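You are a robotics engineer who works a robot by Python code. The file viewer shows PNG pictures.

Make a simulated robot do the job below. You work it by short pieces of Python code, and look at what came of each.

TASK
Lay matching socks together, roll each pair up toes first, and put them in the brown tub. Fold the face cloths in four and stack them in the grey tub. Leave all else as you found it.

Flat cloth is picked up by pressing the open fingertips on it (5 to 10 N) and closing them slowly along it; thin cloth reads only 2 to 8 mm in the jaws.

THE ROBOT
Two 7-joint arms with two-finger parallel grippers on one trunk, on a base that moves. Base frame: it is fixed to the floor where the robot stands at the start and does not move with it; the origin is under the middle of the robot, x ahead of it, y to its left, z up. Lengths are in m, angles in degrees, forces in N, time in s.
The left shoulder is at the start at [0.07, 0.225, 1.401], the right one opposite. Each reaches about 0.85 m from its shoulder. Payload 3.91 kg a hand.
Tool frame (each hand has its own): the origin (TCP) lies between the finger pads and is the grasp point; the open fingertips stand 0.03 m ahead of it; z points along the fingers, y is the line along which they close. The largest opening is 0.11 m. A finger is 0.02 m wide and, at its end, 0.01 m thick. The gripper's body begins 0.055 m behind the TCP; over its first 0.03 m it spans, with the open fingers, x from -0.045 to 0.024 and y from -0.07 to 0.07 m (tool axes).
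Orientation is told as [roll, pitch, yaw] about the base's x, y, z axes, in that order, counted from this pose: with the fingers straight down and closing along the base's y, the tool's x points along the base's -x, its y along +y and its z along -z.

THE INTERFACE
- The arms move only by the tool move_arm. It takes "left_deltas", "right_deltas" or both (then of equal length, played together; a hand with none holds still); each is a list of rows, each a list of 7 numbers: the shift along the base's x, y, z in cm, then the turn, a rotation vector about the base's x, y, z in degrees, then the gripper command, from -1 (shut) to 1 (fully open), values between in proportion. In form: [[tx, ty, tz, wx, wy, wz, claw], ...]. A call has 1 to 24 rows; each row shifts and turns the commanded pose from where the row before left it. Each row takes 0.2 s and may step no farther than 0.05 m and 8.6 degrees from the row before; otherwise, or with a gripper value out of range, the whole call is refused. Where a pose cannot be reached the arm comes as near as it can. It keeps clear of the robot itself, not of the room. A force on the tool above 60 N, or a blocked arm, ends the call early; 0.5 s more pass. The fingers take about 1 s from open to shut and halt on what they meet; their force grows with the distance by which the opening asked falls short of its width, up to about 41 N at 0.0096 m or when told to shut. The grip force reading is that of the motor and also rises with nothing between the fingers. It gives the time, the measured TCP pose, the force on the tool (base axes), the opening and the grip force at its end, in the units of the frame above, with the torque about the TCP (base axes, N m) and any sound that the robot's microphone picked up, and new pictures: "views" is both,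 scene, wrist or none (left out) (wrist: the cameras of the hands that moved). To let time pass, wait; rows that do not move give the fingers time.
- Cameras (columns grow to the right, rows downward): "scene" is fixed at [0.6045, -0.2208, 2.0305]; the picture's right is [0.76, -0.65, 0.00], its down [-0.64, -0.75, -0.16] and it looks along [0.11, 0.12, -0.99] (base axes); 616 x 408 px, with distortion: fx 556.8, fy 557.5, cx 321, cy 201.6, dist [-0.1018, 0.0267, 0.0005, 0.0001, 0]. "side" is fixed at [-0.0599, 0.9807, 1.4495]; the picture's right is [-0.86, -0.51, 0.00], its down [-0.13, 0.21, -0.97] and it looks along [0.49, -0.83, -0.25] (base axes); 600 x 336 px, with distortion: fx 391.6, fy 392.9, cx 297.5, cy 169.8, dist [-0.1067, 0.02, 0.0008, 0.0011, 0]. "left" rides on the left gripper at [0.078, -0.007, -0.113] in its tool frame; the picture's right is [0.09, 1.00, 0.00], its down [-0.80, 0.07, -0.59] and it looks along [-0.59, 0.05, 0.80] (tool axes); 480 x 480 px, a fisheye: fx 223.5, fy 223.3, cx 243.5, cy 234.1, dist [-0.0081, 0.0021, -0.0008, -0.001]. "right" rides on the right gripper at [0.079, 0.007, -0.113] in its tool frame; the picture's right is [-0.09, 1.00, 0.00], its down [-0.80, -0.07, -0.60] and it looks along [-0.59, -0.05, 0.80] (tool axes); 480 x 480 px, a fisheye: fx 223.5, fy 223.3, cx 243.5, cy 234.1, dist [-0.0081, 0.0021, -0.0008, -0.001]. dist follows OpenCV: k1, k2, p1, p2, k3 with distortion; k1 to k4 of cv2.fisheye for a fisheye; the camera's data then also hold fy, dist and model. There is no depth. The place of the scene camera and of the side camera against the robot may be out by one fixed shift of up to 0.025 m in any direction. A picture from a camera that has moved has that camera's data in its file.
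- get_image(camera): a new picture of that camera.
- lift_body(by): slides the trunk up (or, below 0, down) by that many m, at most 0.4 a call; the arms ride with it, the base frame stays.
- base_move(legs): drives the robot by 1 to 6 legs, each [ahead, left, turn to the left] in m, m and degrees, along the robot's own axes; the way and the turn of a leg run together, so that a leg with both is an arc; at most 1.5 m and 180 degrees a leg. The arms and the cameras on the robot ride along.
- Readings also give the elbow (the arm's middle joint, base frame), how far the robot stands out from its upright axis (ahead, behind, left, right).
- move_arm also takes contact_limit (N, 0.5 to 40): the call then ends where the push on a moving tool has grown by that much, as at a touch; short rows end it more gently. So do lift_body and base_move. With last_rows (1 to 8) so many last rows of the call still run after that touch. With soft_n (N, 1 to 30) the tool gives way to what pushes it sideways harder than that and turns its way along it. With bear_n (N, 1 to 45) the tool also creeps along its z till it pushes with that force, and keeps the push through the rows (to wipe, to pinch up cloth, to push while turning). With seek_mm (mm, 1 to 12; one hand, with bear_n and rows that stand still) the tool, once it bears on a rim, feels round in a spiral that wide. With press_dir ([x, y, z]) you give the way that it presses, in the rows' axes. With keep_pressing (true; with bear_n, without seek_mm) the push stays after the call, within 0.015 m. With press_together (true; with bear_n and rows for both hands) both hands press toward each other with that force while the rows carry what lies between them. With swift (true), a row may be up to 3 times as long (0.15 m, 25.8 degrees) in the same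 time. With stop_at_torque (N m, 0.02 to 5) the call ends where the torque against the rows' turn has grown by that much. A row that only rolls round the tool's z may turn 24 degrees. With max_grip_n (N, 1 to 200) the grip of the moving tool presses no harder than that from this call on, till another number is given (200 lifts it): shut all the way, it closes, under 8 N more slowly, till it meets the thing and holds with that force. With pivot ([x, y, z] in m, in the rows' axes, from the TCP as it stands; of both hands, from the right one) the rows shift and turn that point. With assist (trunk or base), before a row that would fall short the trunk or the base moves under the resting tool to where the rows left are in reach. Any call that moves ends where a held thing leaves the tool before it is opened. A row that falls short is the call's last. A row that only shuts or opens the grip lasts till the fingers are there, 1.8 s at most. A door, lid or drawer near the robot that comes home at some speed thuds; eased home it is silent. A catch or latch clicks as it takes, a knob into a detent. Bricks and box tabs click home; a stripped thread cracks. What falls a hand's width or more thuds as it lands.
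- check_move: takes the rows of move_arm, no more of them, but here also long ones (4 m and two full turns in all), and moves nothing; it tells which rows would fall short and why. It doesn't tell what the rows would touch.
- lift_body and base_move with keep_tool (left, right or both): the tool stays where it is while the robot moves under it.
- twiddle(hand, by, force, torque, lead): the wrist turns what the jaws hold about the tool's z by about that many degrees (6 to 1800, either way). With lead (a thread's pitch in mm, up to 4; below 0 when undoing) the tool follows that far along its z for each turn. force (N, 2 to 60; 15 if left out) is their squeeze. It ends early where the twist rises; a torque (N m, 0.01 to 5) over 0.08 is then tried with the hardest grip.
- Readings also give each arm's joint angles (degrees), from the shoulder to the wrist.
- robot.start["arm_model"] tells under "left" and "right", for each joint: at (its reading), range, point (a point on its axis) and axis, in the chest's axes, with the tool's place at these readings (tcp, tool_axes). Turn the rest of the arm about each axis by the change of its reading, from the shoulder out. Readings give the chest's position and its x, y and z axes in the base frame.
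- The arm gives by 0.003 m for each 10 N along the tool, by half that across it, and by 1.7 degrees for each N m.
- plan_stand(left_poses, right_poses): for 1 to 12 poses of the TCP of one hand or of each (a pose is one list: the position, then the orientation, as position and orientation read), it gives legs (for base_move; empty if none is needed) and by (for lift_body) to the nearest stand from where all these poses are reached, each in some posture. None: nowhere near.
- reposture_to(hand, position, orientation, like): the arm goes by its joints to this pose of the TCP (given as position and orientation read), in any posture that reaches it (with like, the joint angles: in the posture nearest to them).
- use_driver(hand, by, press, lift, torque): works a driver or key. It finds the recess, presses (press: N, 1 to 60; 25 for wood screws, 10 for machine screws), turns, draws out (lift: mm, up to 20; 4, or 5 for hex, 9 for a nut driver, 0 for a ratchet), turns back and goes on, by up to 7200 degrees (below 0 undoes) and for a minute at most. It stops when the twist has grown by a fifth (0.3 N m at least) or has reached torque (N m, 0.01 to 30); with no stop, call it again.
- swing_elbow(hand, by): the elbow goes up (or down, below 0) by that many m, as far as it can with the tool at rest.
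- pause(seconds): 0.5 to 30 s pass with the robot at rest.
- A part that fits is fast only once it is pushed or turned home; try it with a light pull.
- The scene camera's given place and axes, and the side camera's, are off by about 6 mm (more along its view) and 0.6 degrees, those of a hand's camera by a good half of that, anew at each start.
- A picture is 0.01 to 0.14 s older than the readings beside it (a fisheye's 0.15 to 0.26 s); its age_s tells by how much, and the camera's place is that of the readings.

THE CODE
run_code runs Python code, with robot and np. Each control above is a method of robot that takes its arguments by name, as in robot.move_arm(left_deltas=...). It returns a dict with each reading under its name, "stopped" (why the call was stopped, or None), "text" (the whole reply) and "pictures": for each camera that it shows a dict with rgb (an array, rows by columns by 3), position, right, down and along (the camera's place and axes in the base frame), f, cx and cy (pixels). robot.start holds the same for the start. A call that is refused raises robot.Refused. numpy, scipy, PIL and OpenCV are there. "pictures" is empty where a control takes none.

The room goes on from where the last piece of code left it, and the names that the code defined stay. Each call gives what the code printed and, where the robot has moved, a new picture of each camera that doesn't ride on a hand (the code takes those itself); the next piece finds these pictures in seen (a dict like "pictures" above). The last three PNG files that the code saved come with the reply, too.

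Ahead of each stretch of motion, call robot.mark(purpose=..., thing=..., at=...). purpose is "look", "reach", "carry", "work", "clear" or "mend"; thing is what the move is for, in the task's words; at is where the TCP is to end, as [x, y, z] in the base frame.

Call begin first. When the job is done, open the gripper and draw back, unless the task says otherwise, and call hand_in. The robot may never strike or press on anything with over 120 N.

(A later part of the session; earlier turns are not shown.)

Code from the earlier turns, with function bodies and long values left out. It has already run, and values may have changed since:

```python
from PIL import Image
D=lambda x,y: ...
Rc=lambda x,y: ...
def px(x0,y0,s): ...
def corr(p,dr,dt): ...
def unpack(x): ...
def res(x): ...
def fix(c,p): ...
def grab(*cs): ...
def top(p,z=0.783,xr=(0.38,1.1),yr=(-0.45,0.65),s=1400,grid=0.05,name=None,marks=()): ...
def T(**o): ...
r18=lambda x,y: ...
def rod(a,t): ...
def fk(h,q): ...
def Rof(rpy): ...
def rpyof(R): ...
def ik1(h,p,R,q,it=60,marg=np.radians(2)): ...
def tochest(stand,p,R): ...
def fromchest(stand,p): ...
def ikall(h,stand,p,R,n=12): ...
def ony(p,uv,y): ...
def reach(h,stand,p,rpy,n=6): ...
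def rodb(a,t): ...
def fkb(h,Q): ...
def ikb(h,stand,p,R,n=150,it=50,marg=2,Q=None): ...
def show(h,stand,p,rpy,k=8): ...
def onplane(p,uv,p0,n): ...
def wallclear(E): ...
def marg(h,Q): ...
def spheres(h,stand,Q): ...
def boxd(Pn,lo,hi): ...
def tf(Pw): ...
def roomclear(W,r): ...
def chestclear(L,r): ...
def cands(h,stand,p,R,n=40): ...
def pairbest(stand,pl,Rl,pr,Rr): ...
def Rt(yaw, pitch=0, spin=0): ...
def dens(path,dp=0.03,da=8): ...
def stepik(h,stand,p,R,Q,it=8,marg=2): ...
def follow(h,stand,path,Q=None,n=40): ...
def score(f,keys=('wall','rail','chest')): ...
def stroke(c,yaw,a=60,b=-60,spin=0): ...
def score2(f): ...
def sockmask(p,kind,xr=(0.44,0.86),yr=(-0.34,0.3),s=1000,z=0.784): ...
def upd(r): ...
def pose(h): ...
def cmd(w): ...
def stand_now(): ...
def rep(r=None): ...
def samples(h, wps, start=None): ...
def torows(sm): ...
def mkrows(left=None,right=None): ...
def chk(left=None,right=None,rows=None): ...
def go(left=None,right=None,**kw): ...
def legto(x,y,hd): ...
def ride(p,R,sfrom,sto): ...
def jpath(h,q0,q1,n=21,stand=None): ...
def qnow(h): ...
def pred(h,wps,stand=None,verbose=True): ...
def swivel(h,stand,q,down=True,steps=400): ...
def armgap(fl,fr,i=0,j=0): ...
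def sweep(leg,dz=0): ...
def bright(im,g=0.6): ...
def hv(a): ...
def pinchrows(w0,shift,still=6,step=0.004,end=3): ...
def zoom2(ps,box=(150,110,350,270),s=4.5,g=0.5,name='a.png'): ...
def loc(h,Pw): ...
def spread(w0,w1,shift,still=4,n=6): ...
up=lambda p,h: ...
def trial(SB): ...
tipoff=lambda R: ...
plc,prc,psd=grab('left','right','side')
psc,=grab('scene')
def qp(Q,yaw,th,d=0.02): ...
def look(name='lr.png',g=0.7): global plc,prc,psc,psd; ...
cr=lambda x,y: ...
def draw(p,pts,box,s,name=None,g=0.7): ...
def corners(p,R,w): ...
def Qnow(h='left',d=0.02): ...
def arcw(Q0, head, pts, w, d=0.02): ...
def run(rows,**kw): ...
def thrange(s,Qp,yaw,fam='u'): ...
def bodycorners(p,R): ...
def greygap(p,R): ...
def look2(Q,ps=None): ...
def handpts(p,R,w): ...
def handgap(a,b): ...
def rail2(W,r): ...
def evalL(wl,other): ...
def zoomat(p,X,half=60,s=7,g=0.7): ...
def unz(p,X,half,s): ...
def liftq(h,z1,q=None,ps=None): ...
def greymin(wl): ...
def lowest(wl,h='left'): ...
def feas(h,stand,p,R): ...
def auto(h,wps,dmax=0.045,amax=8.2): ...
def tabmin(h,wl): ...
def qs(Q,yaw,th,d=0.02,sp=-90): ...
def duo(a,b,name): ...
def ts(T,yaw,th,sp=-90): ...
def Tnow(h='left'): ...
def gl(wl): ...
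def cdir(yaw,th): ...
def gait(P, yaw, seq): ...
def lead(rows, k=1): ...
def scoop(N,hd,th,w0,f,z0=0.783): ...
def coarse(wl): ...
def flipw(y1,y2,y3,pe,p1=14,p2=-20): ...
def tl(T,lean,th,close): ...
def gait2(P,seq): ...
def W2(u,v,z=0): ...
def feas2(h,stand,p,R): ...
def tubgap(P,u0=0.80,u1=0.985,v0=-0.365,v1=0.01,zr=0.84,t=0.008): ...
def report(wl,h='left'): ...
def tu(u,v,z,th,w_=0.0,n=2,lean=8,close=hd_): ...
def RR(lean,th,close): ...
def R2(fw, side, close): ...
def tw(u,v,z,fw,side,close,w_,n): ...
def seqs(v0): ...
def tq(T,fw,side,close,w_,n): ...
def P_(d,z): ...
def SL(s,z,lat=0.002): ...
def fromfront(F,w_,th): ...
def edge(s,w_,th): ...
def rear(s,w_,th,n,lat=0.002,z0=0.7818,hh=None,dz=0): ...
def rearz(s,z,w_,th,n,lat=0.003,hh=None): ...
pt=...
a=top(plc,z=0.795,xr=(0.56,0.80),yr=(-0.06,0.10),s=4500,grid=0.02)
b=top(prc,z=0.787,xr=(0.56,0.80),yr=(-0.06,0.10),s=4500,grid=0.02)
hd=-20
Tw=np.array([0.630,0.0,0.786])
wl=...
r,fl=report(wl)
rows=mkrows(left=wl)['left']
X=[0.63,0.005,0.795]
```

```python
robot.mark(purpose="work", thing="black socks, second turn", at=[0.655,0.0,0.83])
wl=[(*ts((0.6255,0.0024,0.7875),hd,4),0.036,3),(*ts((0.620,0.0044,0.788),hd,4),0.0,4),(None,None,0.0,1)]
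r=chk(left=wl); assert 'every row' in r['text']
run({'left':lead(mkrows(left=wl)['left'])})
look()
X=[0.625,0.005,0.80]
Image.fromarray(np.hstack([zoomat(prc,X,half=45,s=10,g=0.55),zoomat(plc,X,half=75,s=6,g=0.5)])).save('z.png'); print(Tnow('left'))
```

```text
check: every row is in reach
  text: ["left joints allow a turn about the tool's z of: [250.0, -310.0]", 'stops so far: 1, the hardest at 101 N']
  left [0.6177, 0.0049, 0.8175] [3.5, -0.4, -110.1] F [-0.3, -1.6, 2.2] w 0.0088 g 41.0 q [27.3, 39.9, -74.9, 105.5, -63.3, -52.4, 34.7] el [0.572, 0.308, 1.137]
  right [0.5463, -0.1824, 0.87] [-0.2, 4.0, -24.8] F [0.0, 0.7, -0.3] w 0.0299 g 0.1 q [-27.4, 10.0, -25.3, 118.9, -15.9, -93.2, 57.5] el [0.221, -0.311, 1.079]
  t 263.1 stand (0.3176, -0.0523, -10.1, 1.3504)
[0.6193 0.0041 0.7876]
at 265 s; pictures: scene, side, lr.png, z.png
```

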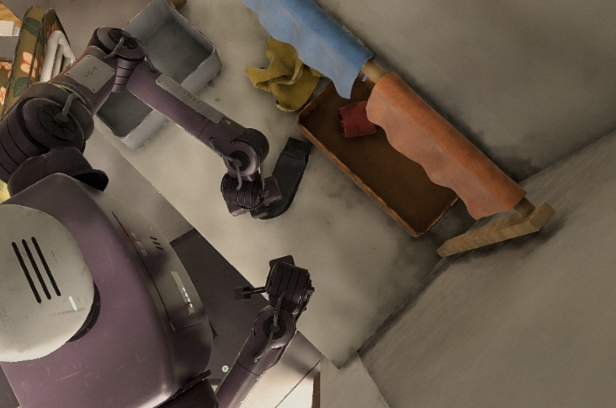

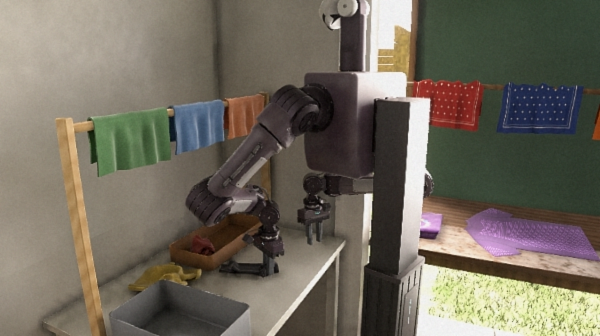

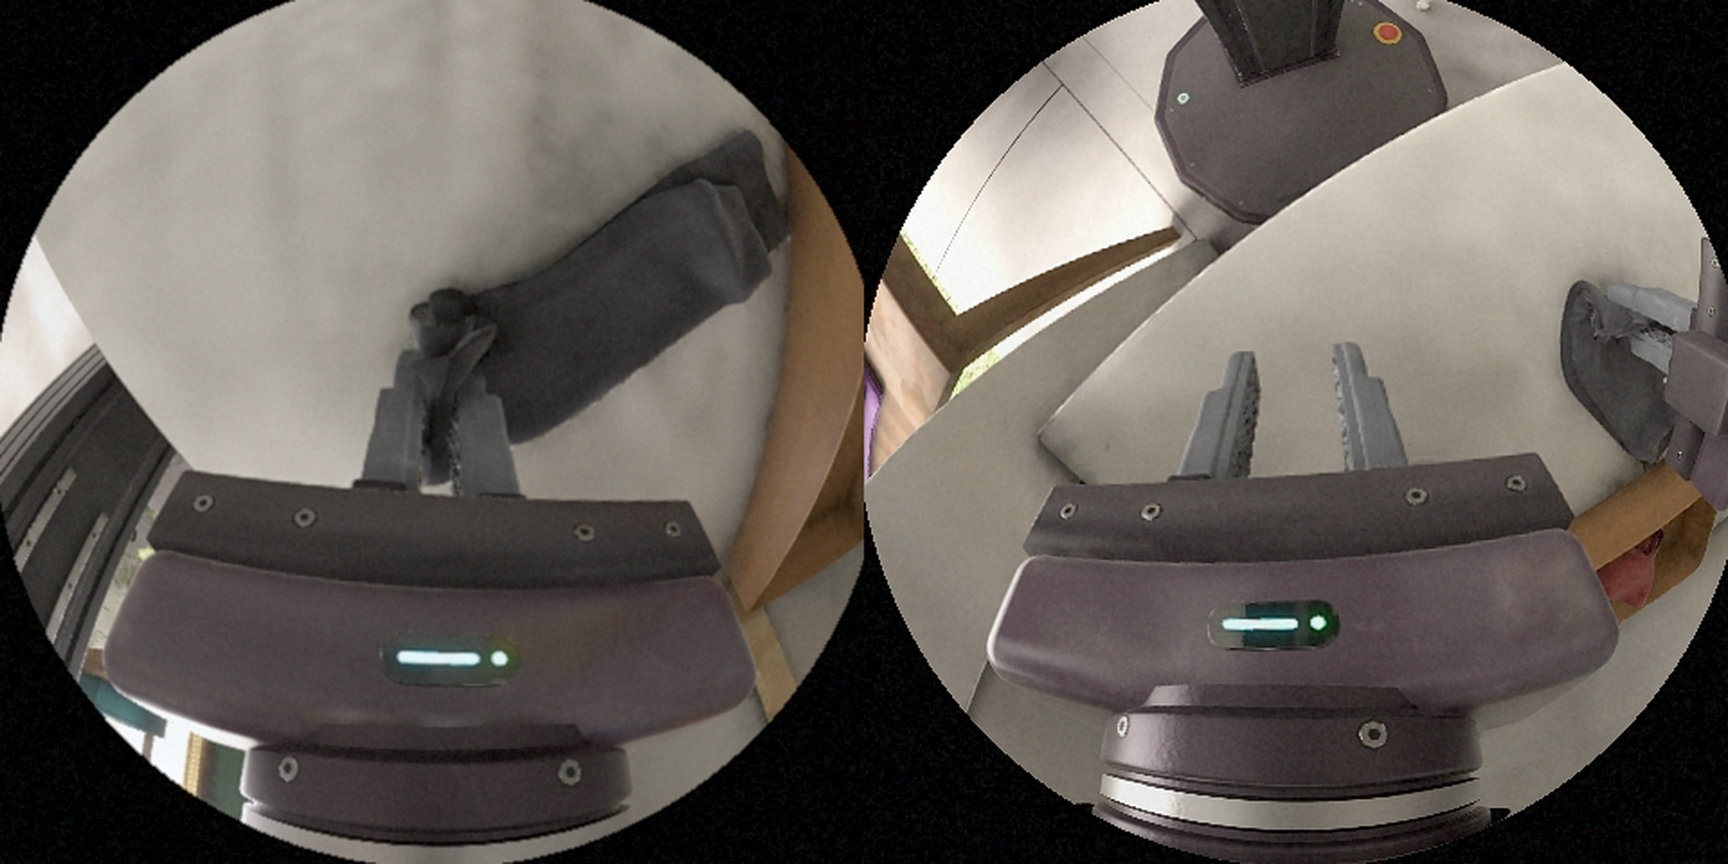

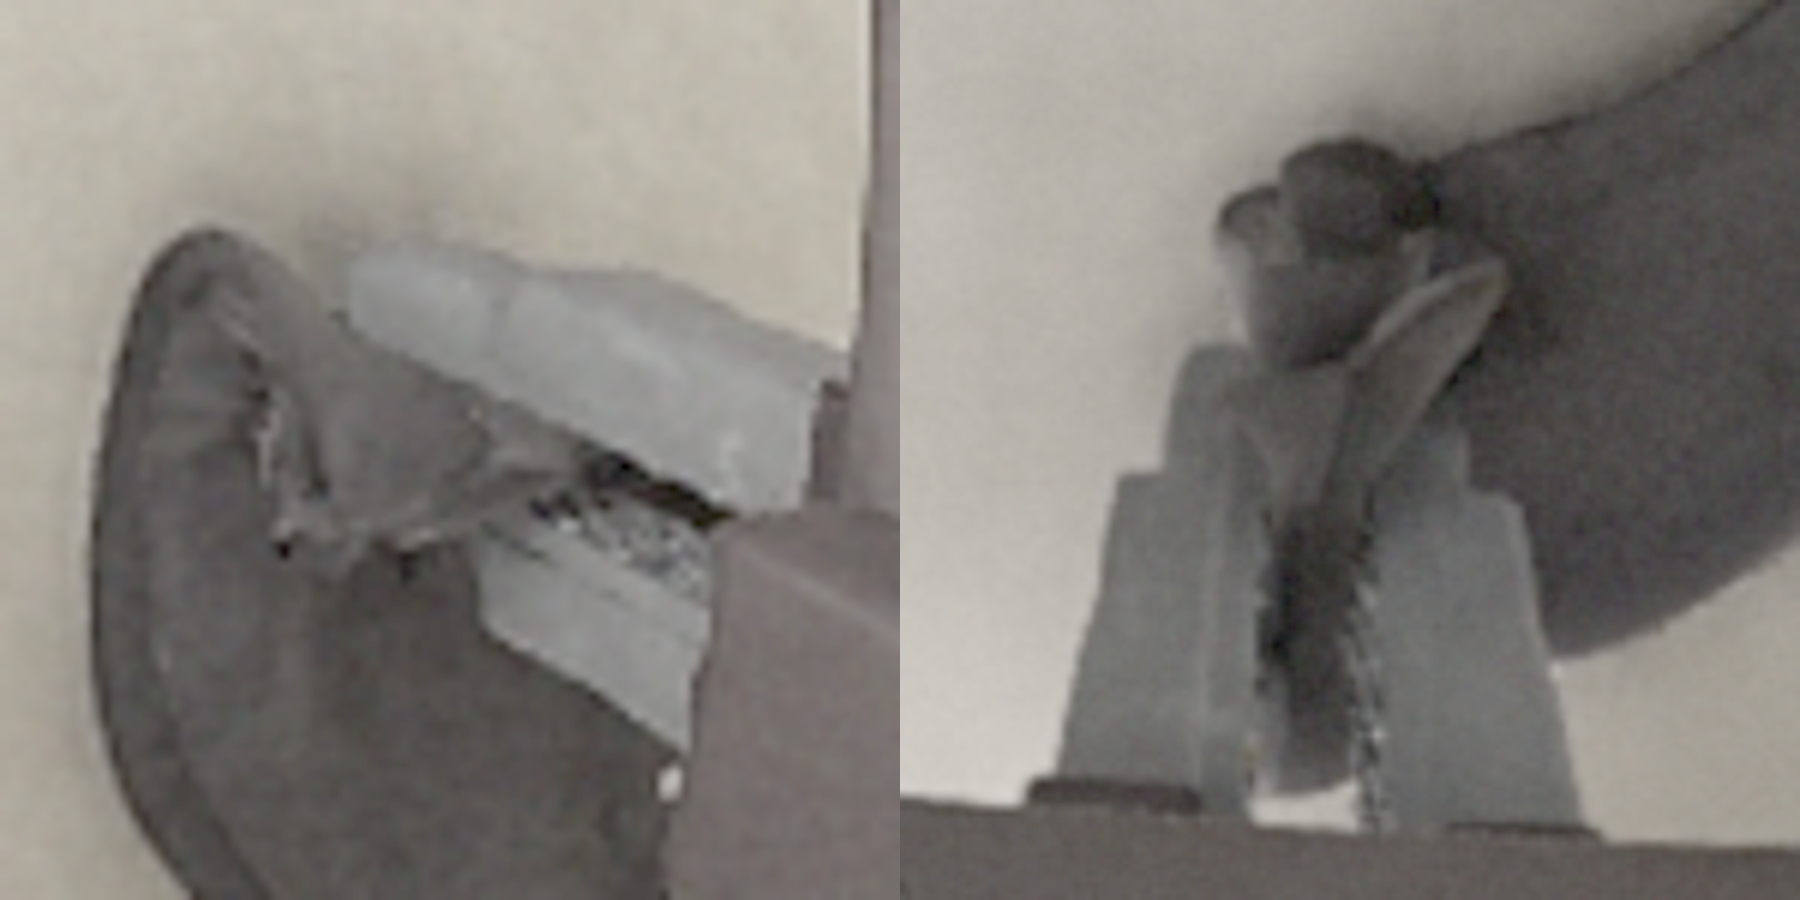

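```python
wl=auto('left',[(*tl((0.622,0.003,0.803),-22,-10,-16),0,2),(*tl((0.634,0.0,0.815),-16,-30,-6),0,3),(*tl((0.650,-0.001,0.808),0,-50,6),0,3)])
r,fl=report(wl)
for i in range(0,len(fl['Q'])): print(np.degrees(fl['Q'][i][0]).round())
```

```text
pred left err 0.0000 [  63.    1. -129.   36.  -82.   50.   45.] el [0.68 0.1  1.2 ] {'wall': 0.258, 'rail': 0.02, 'postL': 0.216, 'back': 0.198, 'grey': 0.185, 'brown': 0.0, 'chest': 0.088}
 grey 0.204 tub 0.004 rail 0.031 hand 0.075 low 0.787 rows 8
check: every row is in reach
[ 27.  39. -75. 105. -64. -52.  35.]
[ 29.  34. -71.  99. -78. -48.  44.]
[ 40.  31. -80.  95. -82. -35.  53.]
[ 49.  28. -88.  89. -82. -23.  58.]
[ 55.  24. -95.  83. -82. -11.  60.]
[  60.   20. -101.   75.  -82.    1.   60.]
[  61.   16. -104.   65.  -82.   12.   56.]
[  63.   11. -112.   53.  -82.   27.   52.]
[  63.    1. -129.   36.  -82.   50.   45.]
at 267 s; pictures: scene, side
```

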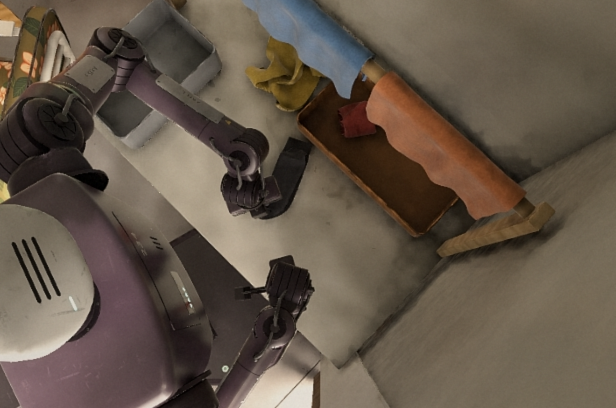

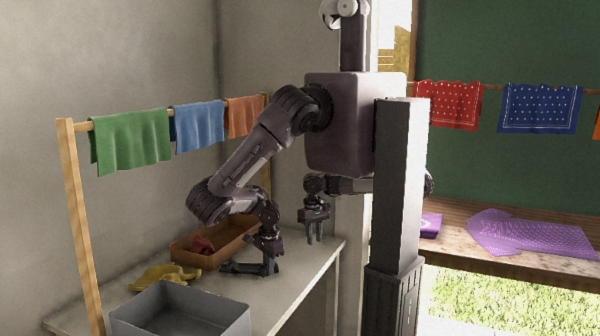

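```python
wl=auto('left',[(*tl((0.582,-0.008,0.793),-20,2,-18),0,3),(*tl((0.582,-0.009,0.805),-20,-11,-14),0,2),(*tl((0.594,-0.011,0.815),-14,-32,-4),0,3),(*tl((0.610,-0.011,0.8075),2,-52,8),0,3)])
r,fl=report(wl)
print(np.degrees(fl['Q'][-1][0]).round())
```

```text
pred left err 0.0000 [  60.    8. -115.   48.  -82.   38.   52.] el [0.68 0.14 1.19] {'wall': 0.264, 'rail': 0.035, 'postL': 0.216, 'back': 0.218, 'grey': 0.175, 'brown': 0.039, 'chest': 0.101}
 grey 0.204 tub 0.041 rail 0.045 hand 0.049 low 0.787 rows 11
check: every row is in reach
[  60.    8. -115.   48.  -82.   38.   52.]
at 267 s; pictures: scene, side
```

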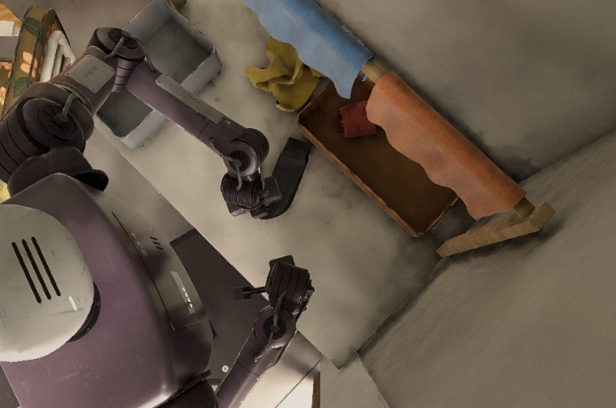

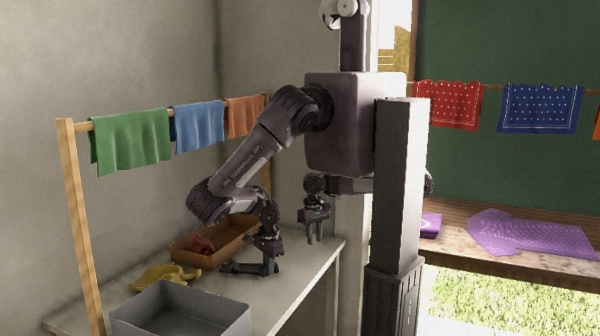

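```python
robot.mark(purpose="work", thing="black socks, second turn", at=[0.634,-0.01,0.826])
go(left=wl)
look()
X=Tnow('left')
Image.fromarray(np.hstack([zoomat(prc,X,half=45,s=10,g=0.55),zoomat(plc,X,half=75,s=6,g=0.5)])).save('z.png'); print(Tnow('left'))
a=top(prc,z=0.787,xr=(0.52,0.78),yr=(-0.07,0.09),s=4000,grid=0.02); b=top(psc,z=0.785,xr=(0.52,0.78),yr=(-0.07,0.09),s=4000,grid=0.02)
Image.fromarray(np.hstack([bright(a,0.55),bright(b,0.55)])).save('t.png')
```

```text
text: ["left joints allow a turn about the tool's z of: [250.0, -120.0]", 'stops so far: 1, the hardest at 101 N']
  left [0.6347, -0.0106, 0.8259] [-51.4, 4.7, -84.3] F [-0.7, -0.7, 2.1] w 0.0082 g 40.8 q [58.8, 10.1, -111.3, 48.9, -83.6, 33.5, 52.0] el [0.68, 0.142, 1.19]
  right [0.5459, -0.1827, 0.87] [-0.2, 4.0, -24.8] F [0.0, 0.8, 0.4] w 0.0299 g 0.0 q [-27.5, 10.2, -25.5, 118.9, -15.9, -93.0, 57.7] el [0.22, -0.312, 1.08]
  t 270.0 stand (0.3175, -0.0523, -10.1, 1.351)
[ 0.6112 -0.0114  0.8072]
at 270 s; pictures: scene, side, lr.png, z.png, t.png
```

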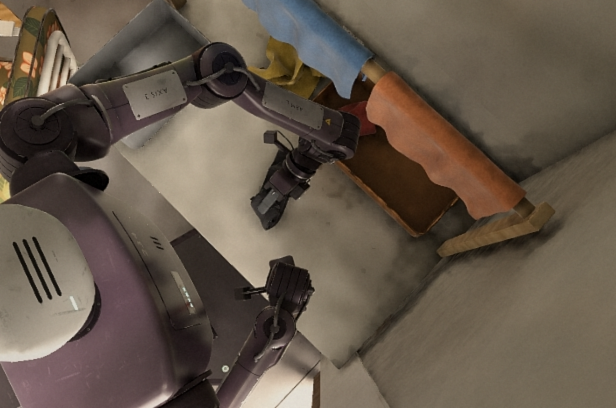

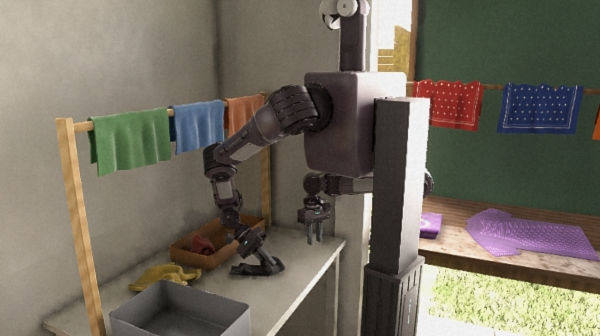

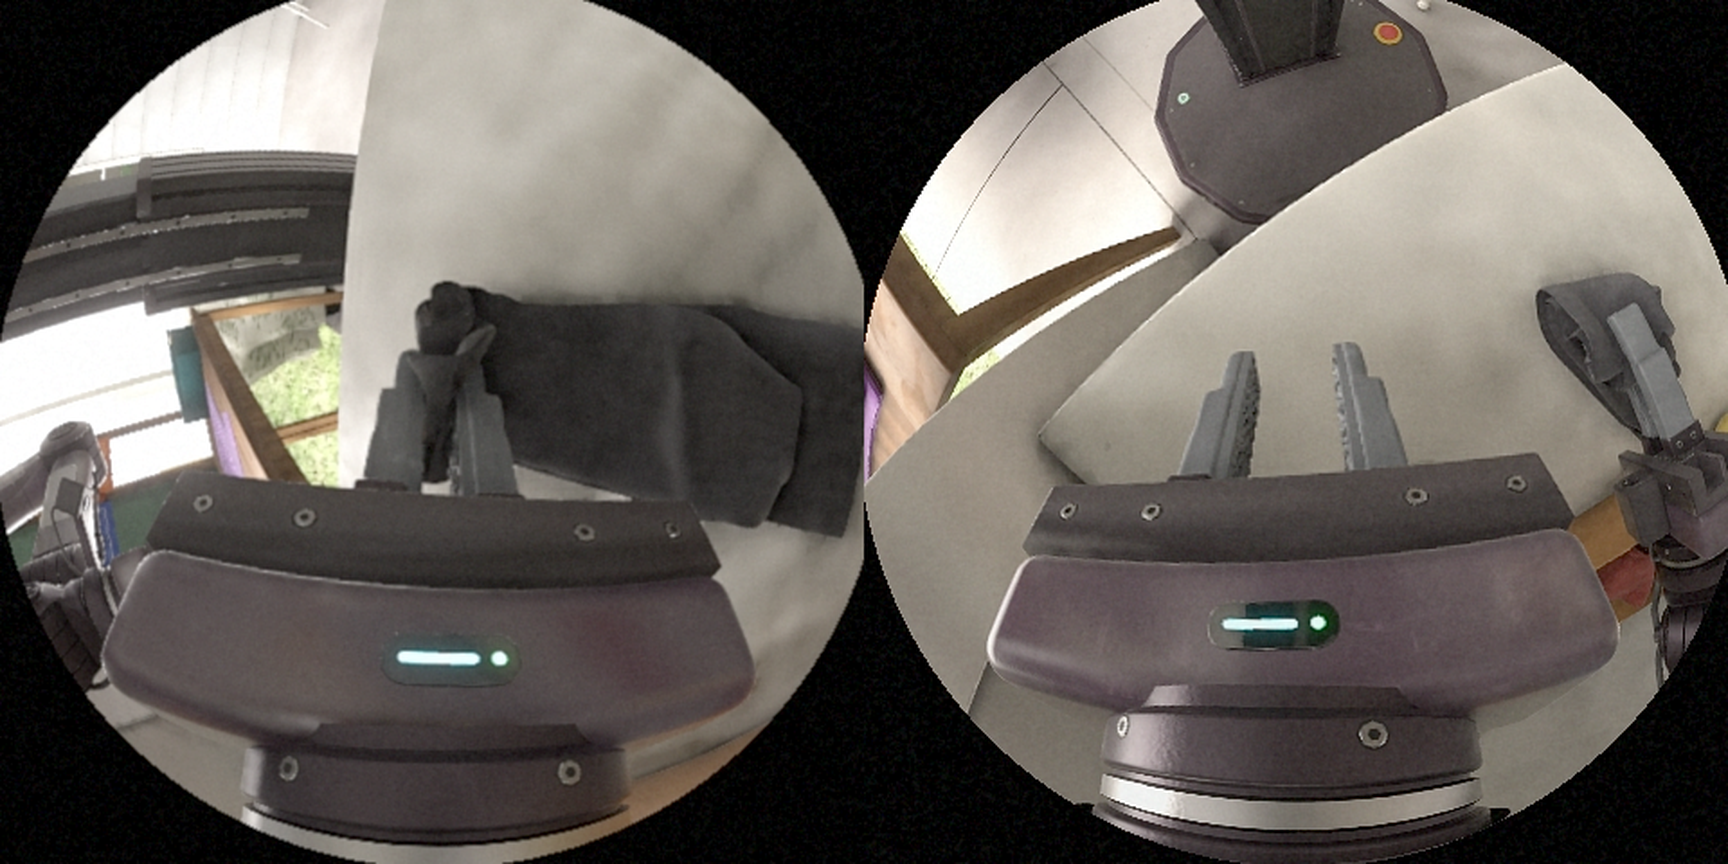

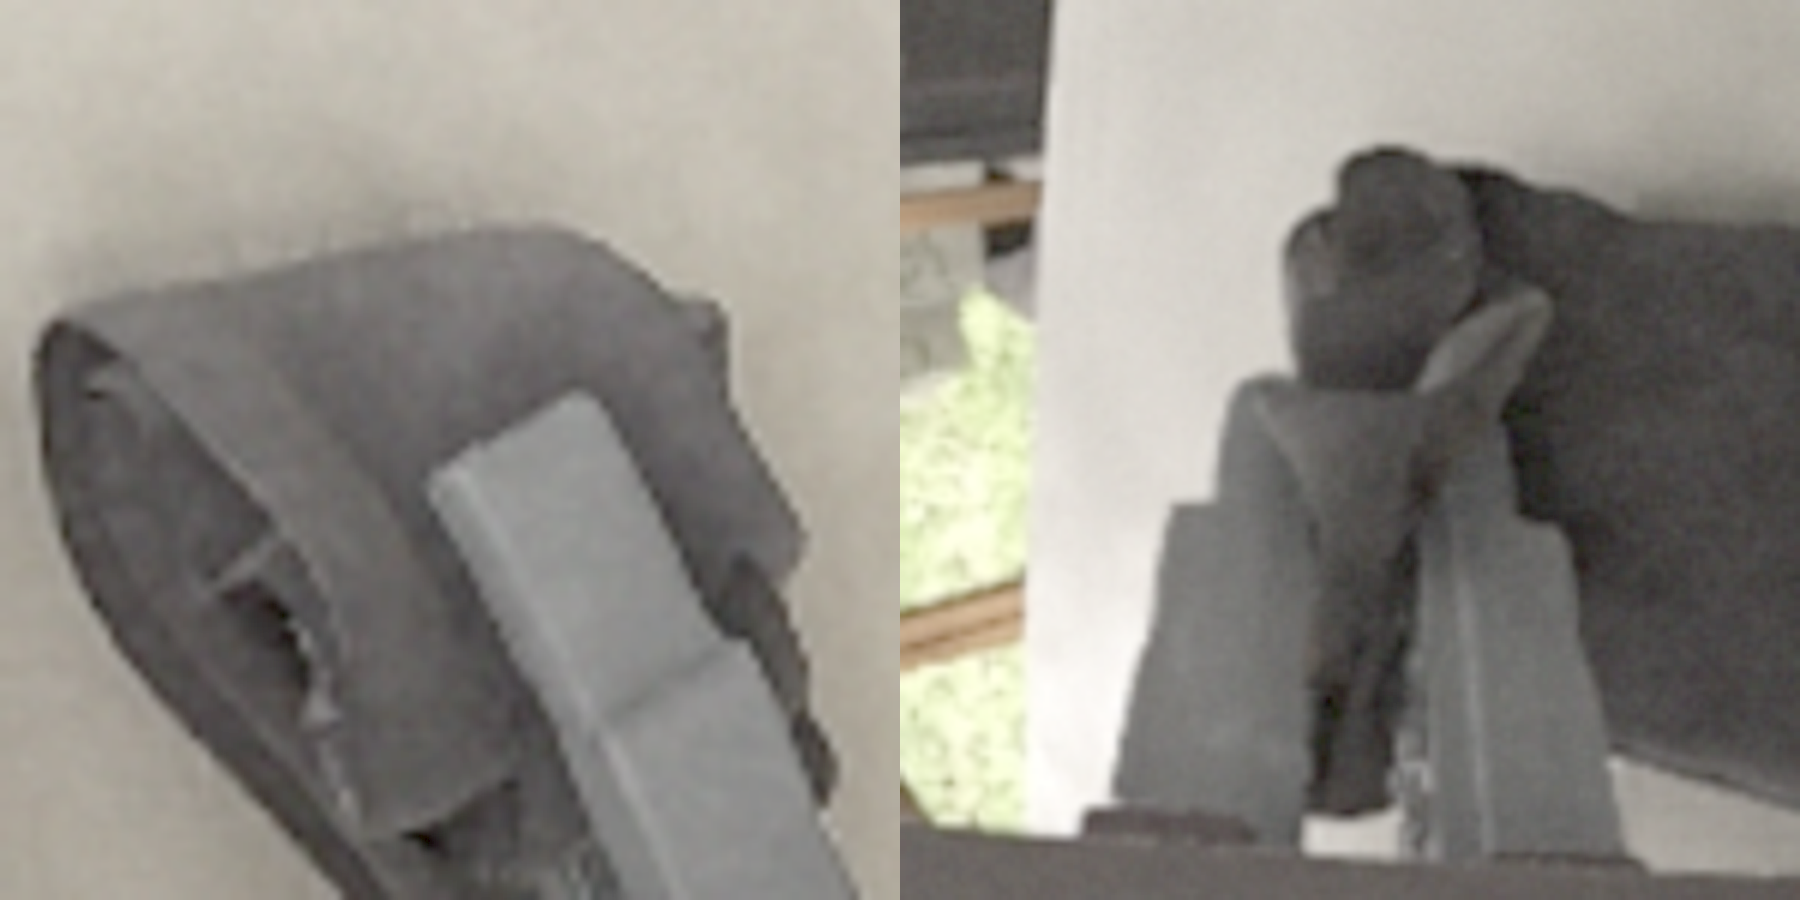

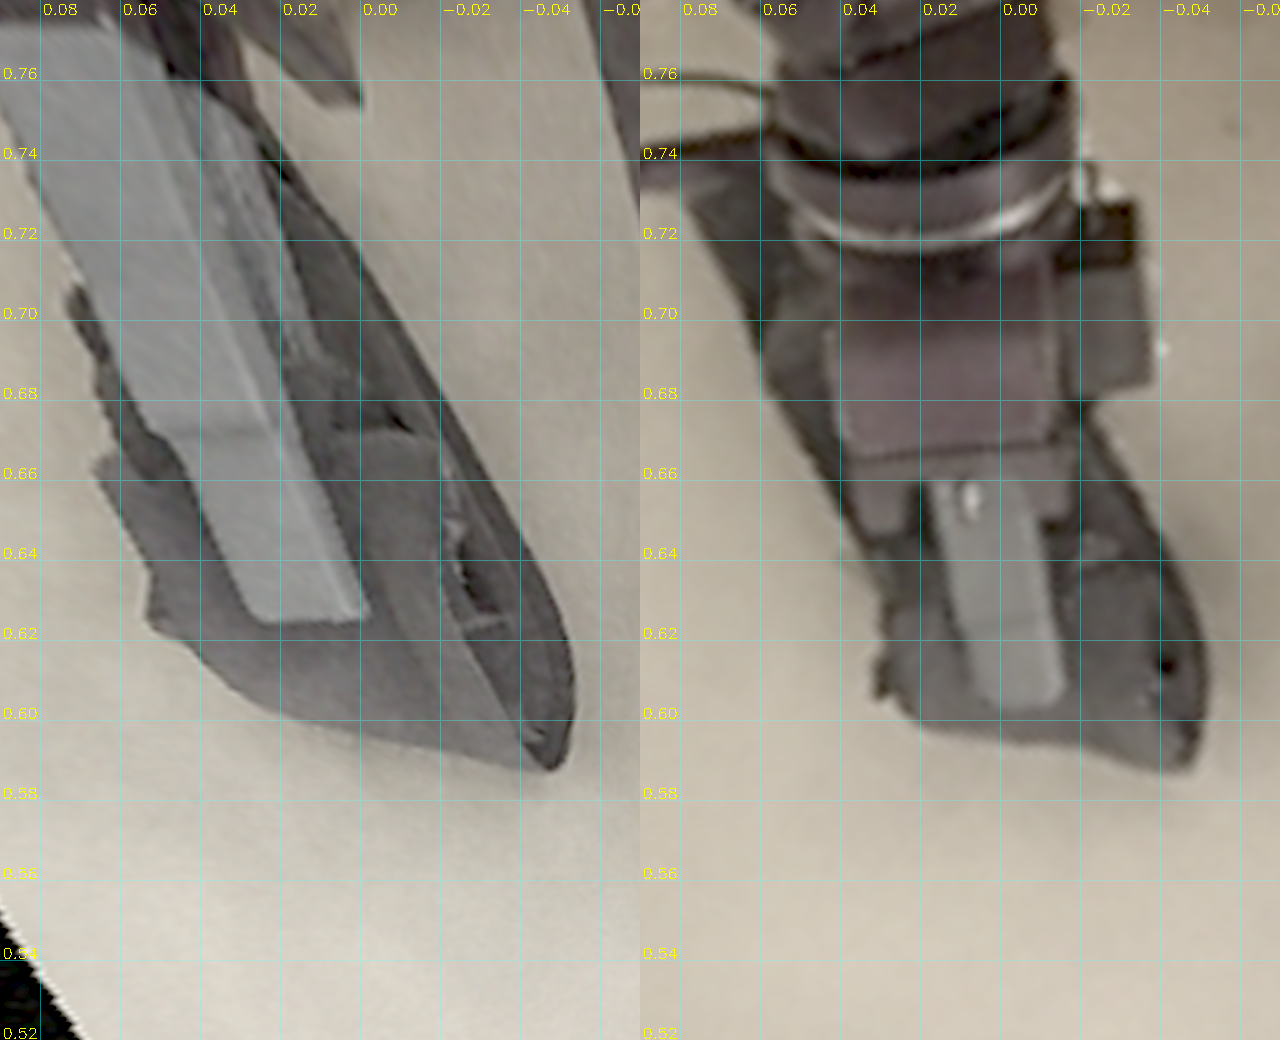

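```python
P=Tnow('left')-0.004*cdir(8,-52); print(P)
g=gait2(P+[0.003,0,-0.002],[(2,8,-46,0.015,1)])+gait2(P+[0.005,0,-0.004],[(-4,8,-30,0.028,2),(-10,8,-14,0.052,2),(-14,8,-4,0.066,2)])
g=auto('left',g+[(*tl((0.636,-0.005,0.832),-18,4,8),0.066,2)])
r,fl=report(g); assert 'every row' in r['text']
for s_ in samples('left',g): 
    p_,R_,w_=s_; T_=p_+0.03*R_[:,2]; print((T_+(w_/2+0.01)*R_[:,1]).round(3),(T_-(w_/2)*R_[:,1]).round(3),round(w_,3))
```

```text
[ 0.6088 -0.0117  0.8104]
pred left err 0.0000 [  66.   33. -112.  111.  -61.  -35.   91.] el [0.68 0.26 1.24] {'wall': 0.27, 'rail': 0.023, 'postL': 0.201, 'back': 0.218, 'grey': 0.222, 'brown': 0.037, 'chest': 0.101}
 grey 0.226 tub 0.039 rail 0.031 hand 0.054 low 0.786 rows 10
check: every row is in reach
[ 0.617 -0.01   0.799] [ 0.611 -0.011  0.807] 0.0
[ 0.629 -0.009  0.79 ] [ 0.612 -0.012  0.808] 0.015
[ 0.634 -0.008  0.789] [ 0.612 -0.012  0.808] 0.019
[ 0.64  -0.007  0.788] [ 0.613 -0.012  0.807] 0.024
[ 0.646 -0.006  0.788] [ 0.614 -0.012  0.806] 0.028
[ 0.66  -0.005  0.789] [ 0.614 -0.012  0.807] 0.04
[ 0.673 -0.003  0.792] [ 0.614 -0.012  0.806] 0.052
[ 0.681 -0.002  0.796] [ 0.614 -0.012  0.806] 0.059
[ 0.689 -0.001  0.801] [ 0.614 -0.012  0.806] 0.066
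[ 0.684 -0.     0.818] [ 0.609 -0.011  0.818] 0.066
[0.678 0.001 0.835] [ 0.603 -0.01   0.83 ] 0.066
at 270 s; pictures: scene, side
```

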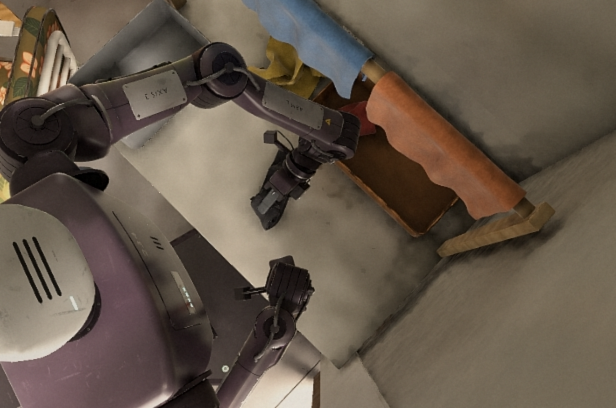

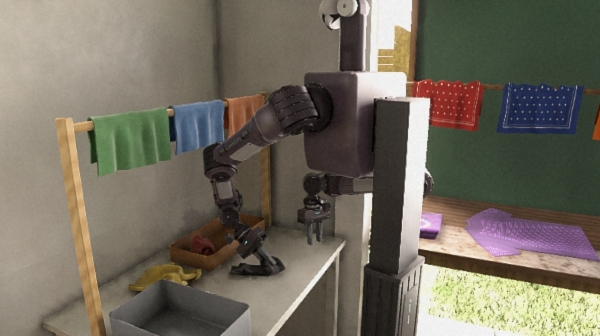

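```python
robot.mark(purpose="clear", thing="black socks", at=[0.634,-0.004,0.862])
run({'left':lead(mkrows(left=g)['left'])})
look()
X=[0.625,-0.01,0.80]
Image.fromarray(np.hstack([zoomat(prc,X,half=45,s=10,g=0.55),zoomat(plc,X,half=75,s=6,g=0.5)])).save('z.png'); print(Tnow('left'))
a=top(plc,z=0.792,xr=(0.54,0.78),yr=(-0.07,0.09),s=4000,grid=0.02); b=top(prc,z=0.787,xr=(0.54,0.78),yr=(-0.07,0.09),s=4000,grid=0.02)
Image.fromarray(np.hstack([bright(a,0.55),bright(b,0.55)])).save('t.png')
```

```text
text: ["left joints allow a turn about the tool's z of: [280.0, -90.0]", 'stops so far: 1, the hardest at 101 N']
  left [0.6332, -0.0039, 0.8628] [3.6, -1.7, -82.1] F [-1.1, -0.6, 1.2] w 0.066 g 0.0 q [68.6, 33.1, -115.7, 112.3, -58.8, -34.1, 92.5] el [0.689, 0.257, 1.249]
  right [0.5461, -0.1823, 0.87] [-0.2, 4.0, -24.8] F [-0.7, 0.3, 0.9] w 0.0299 g 0.0 q [-27.4, 10.1, -25.4, 118.7, -15.9, -92.9, 57.6] el [0.221, -0.312, 1.08]
  t 272.7 stand (0.3175, -0.0522, -10.1, 1.3518)
[ 0.6352 -0.0045  0.8329]
at 273 s; pictures: scene, side, lr.png, z.png, t.png
```

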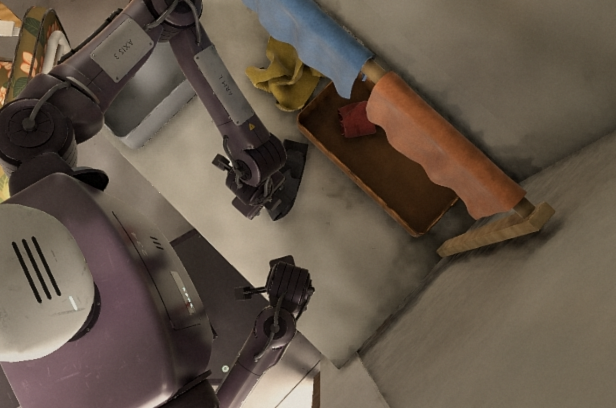

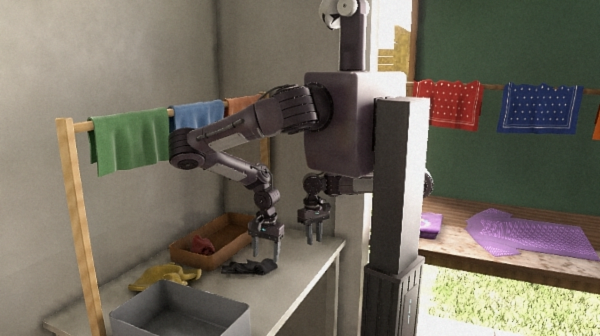

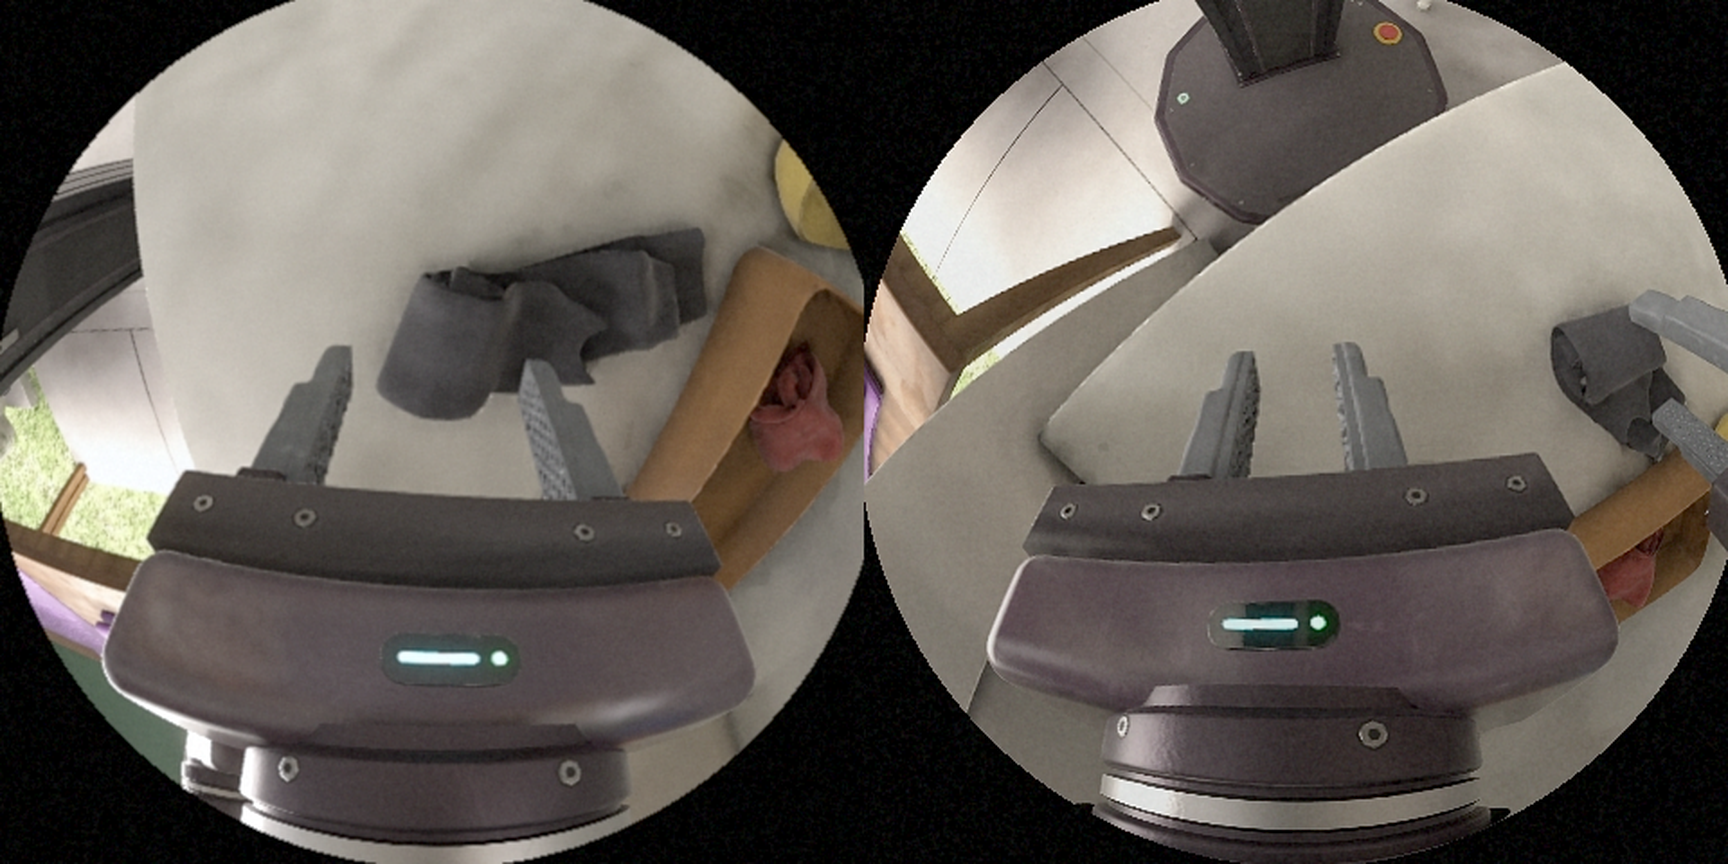

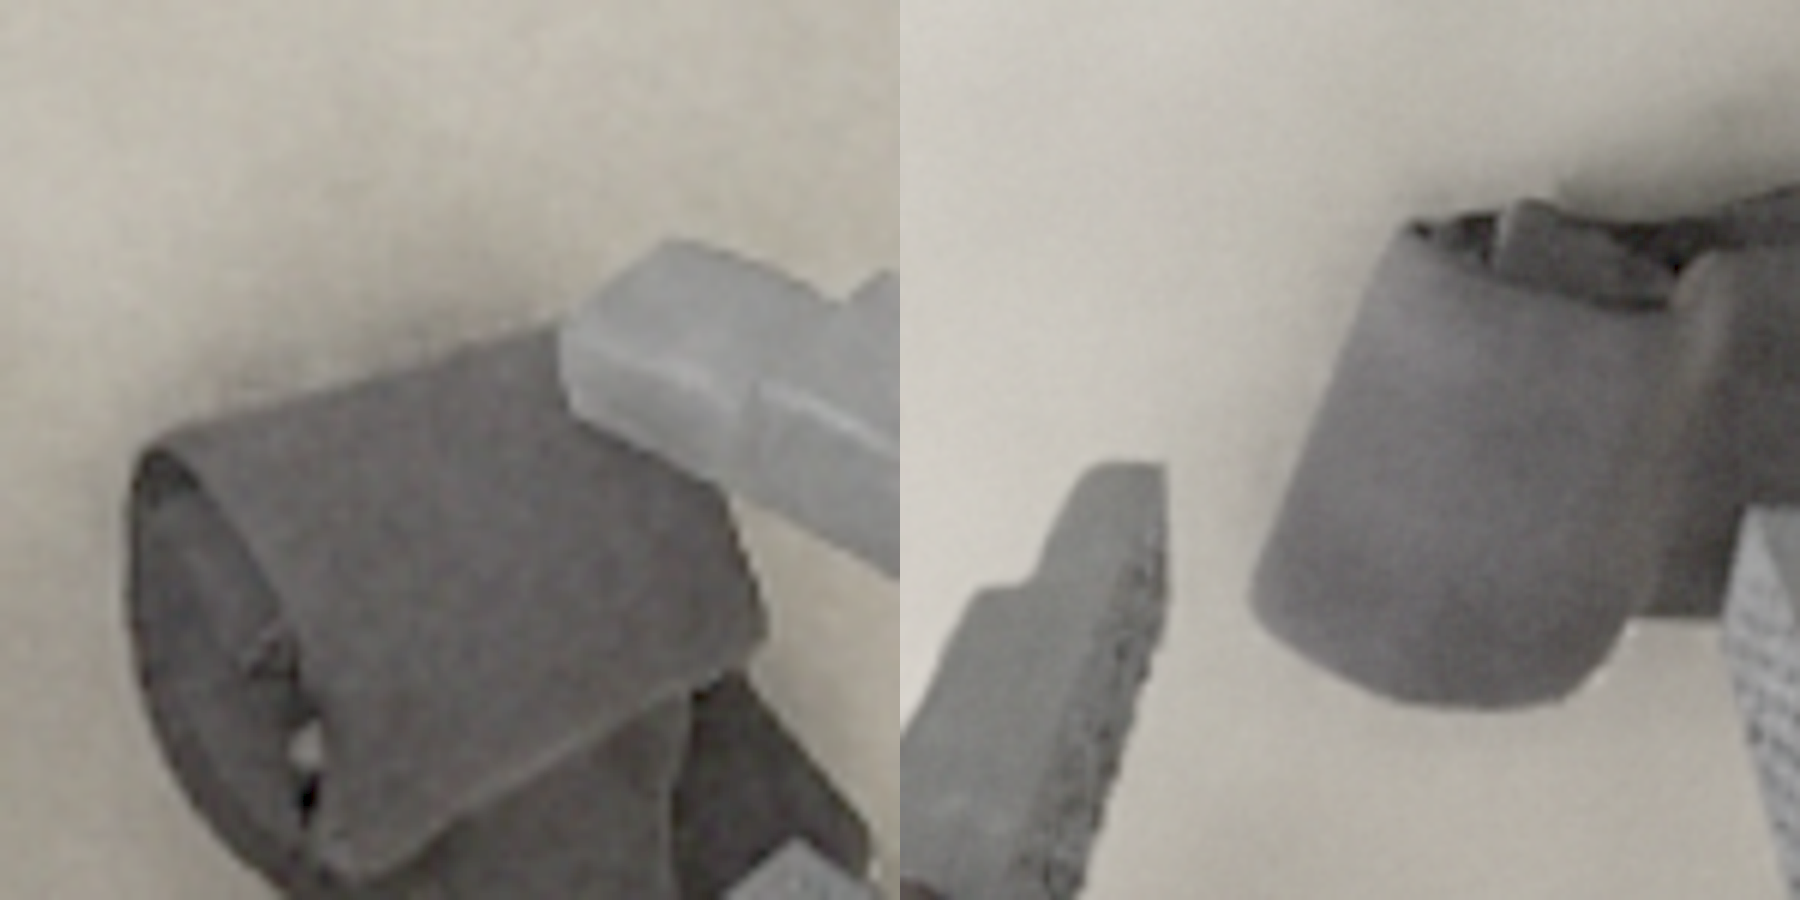

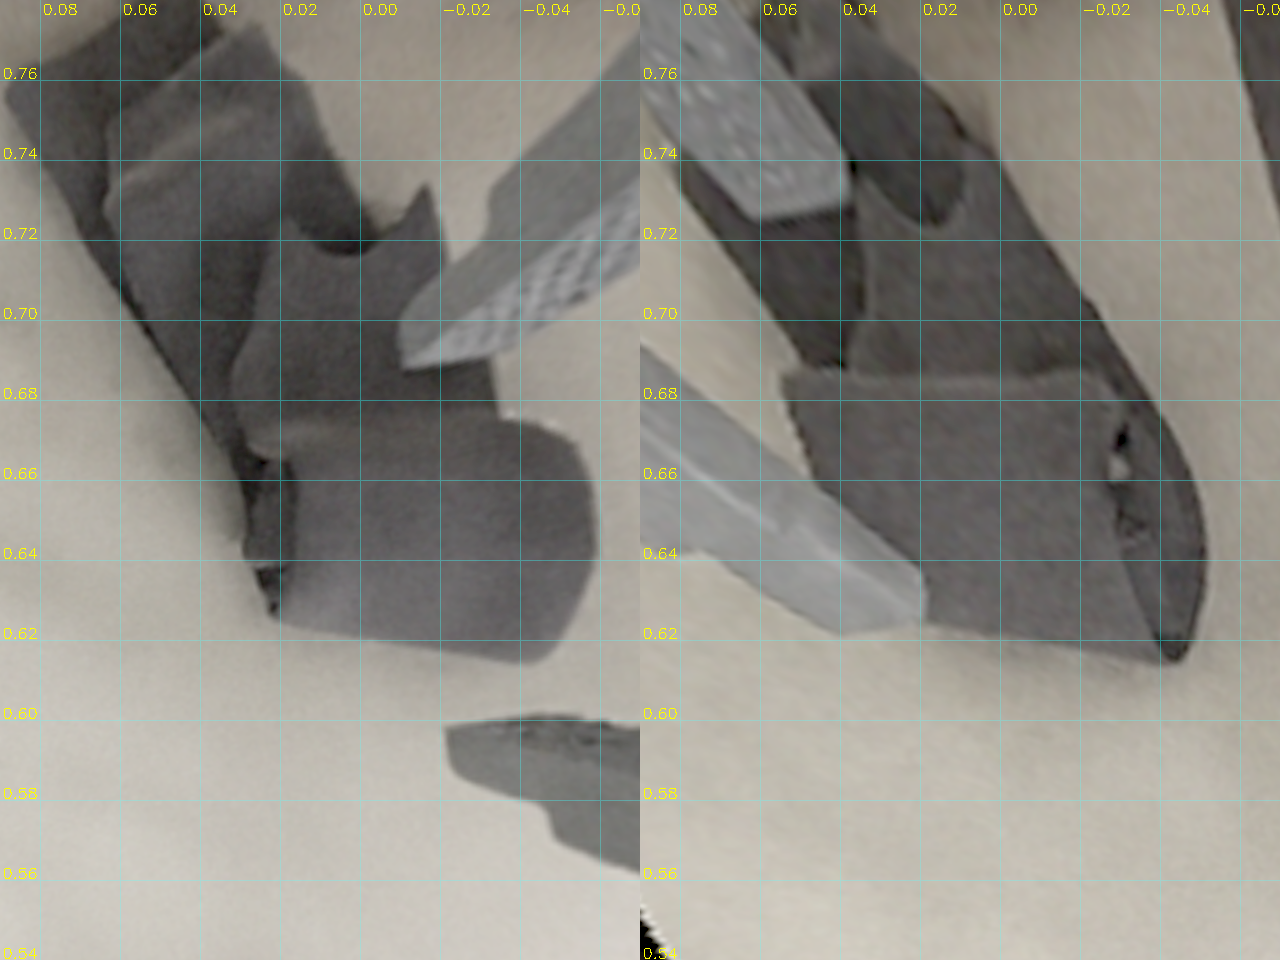

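```python
X=[0.69,0.005,0.80]
Image.fromarray(np.hstack([zoomat(prc,X,half=45,s=10,g=0.5),zoomat(plc,X,half=60,s=7.5,g=0.5) if False else zoomat(plc,X,half=50,s=9,g=0.45)])).save('z.png')
Image.fromarray(np.hstack([zoomat(psd,X,half=30,s=15,g=0.45),zoomat(psc,X,half=30,s=15,g=0.45)])).save('z2.png')
```

```text
at 273 s; pictures: z.png, z2.png
```

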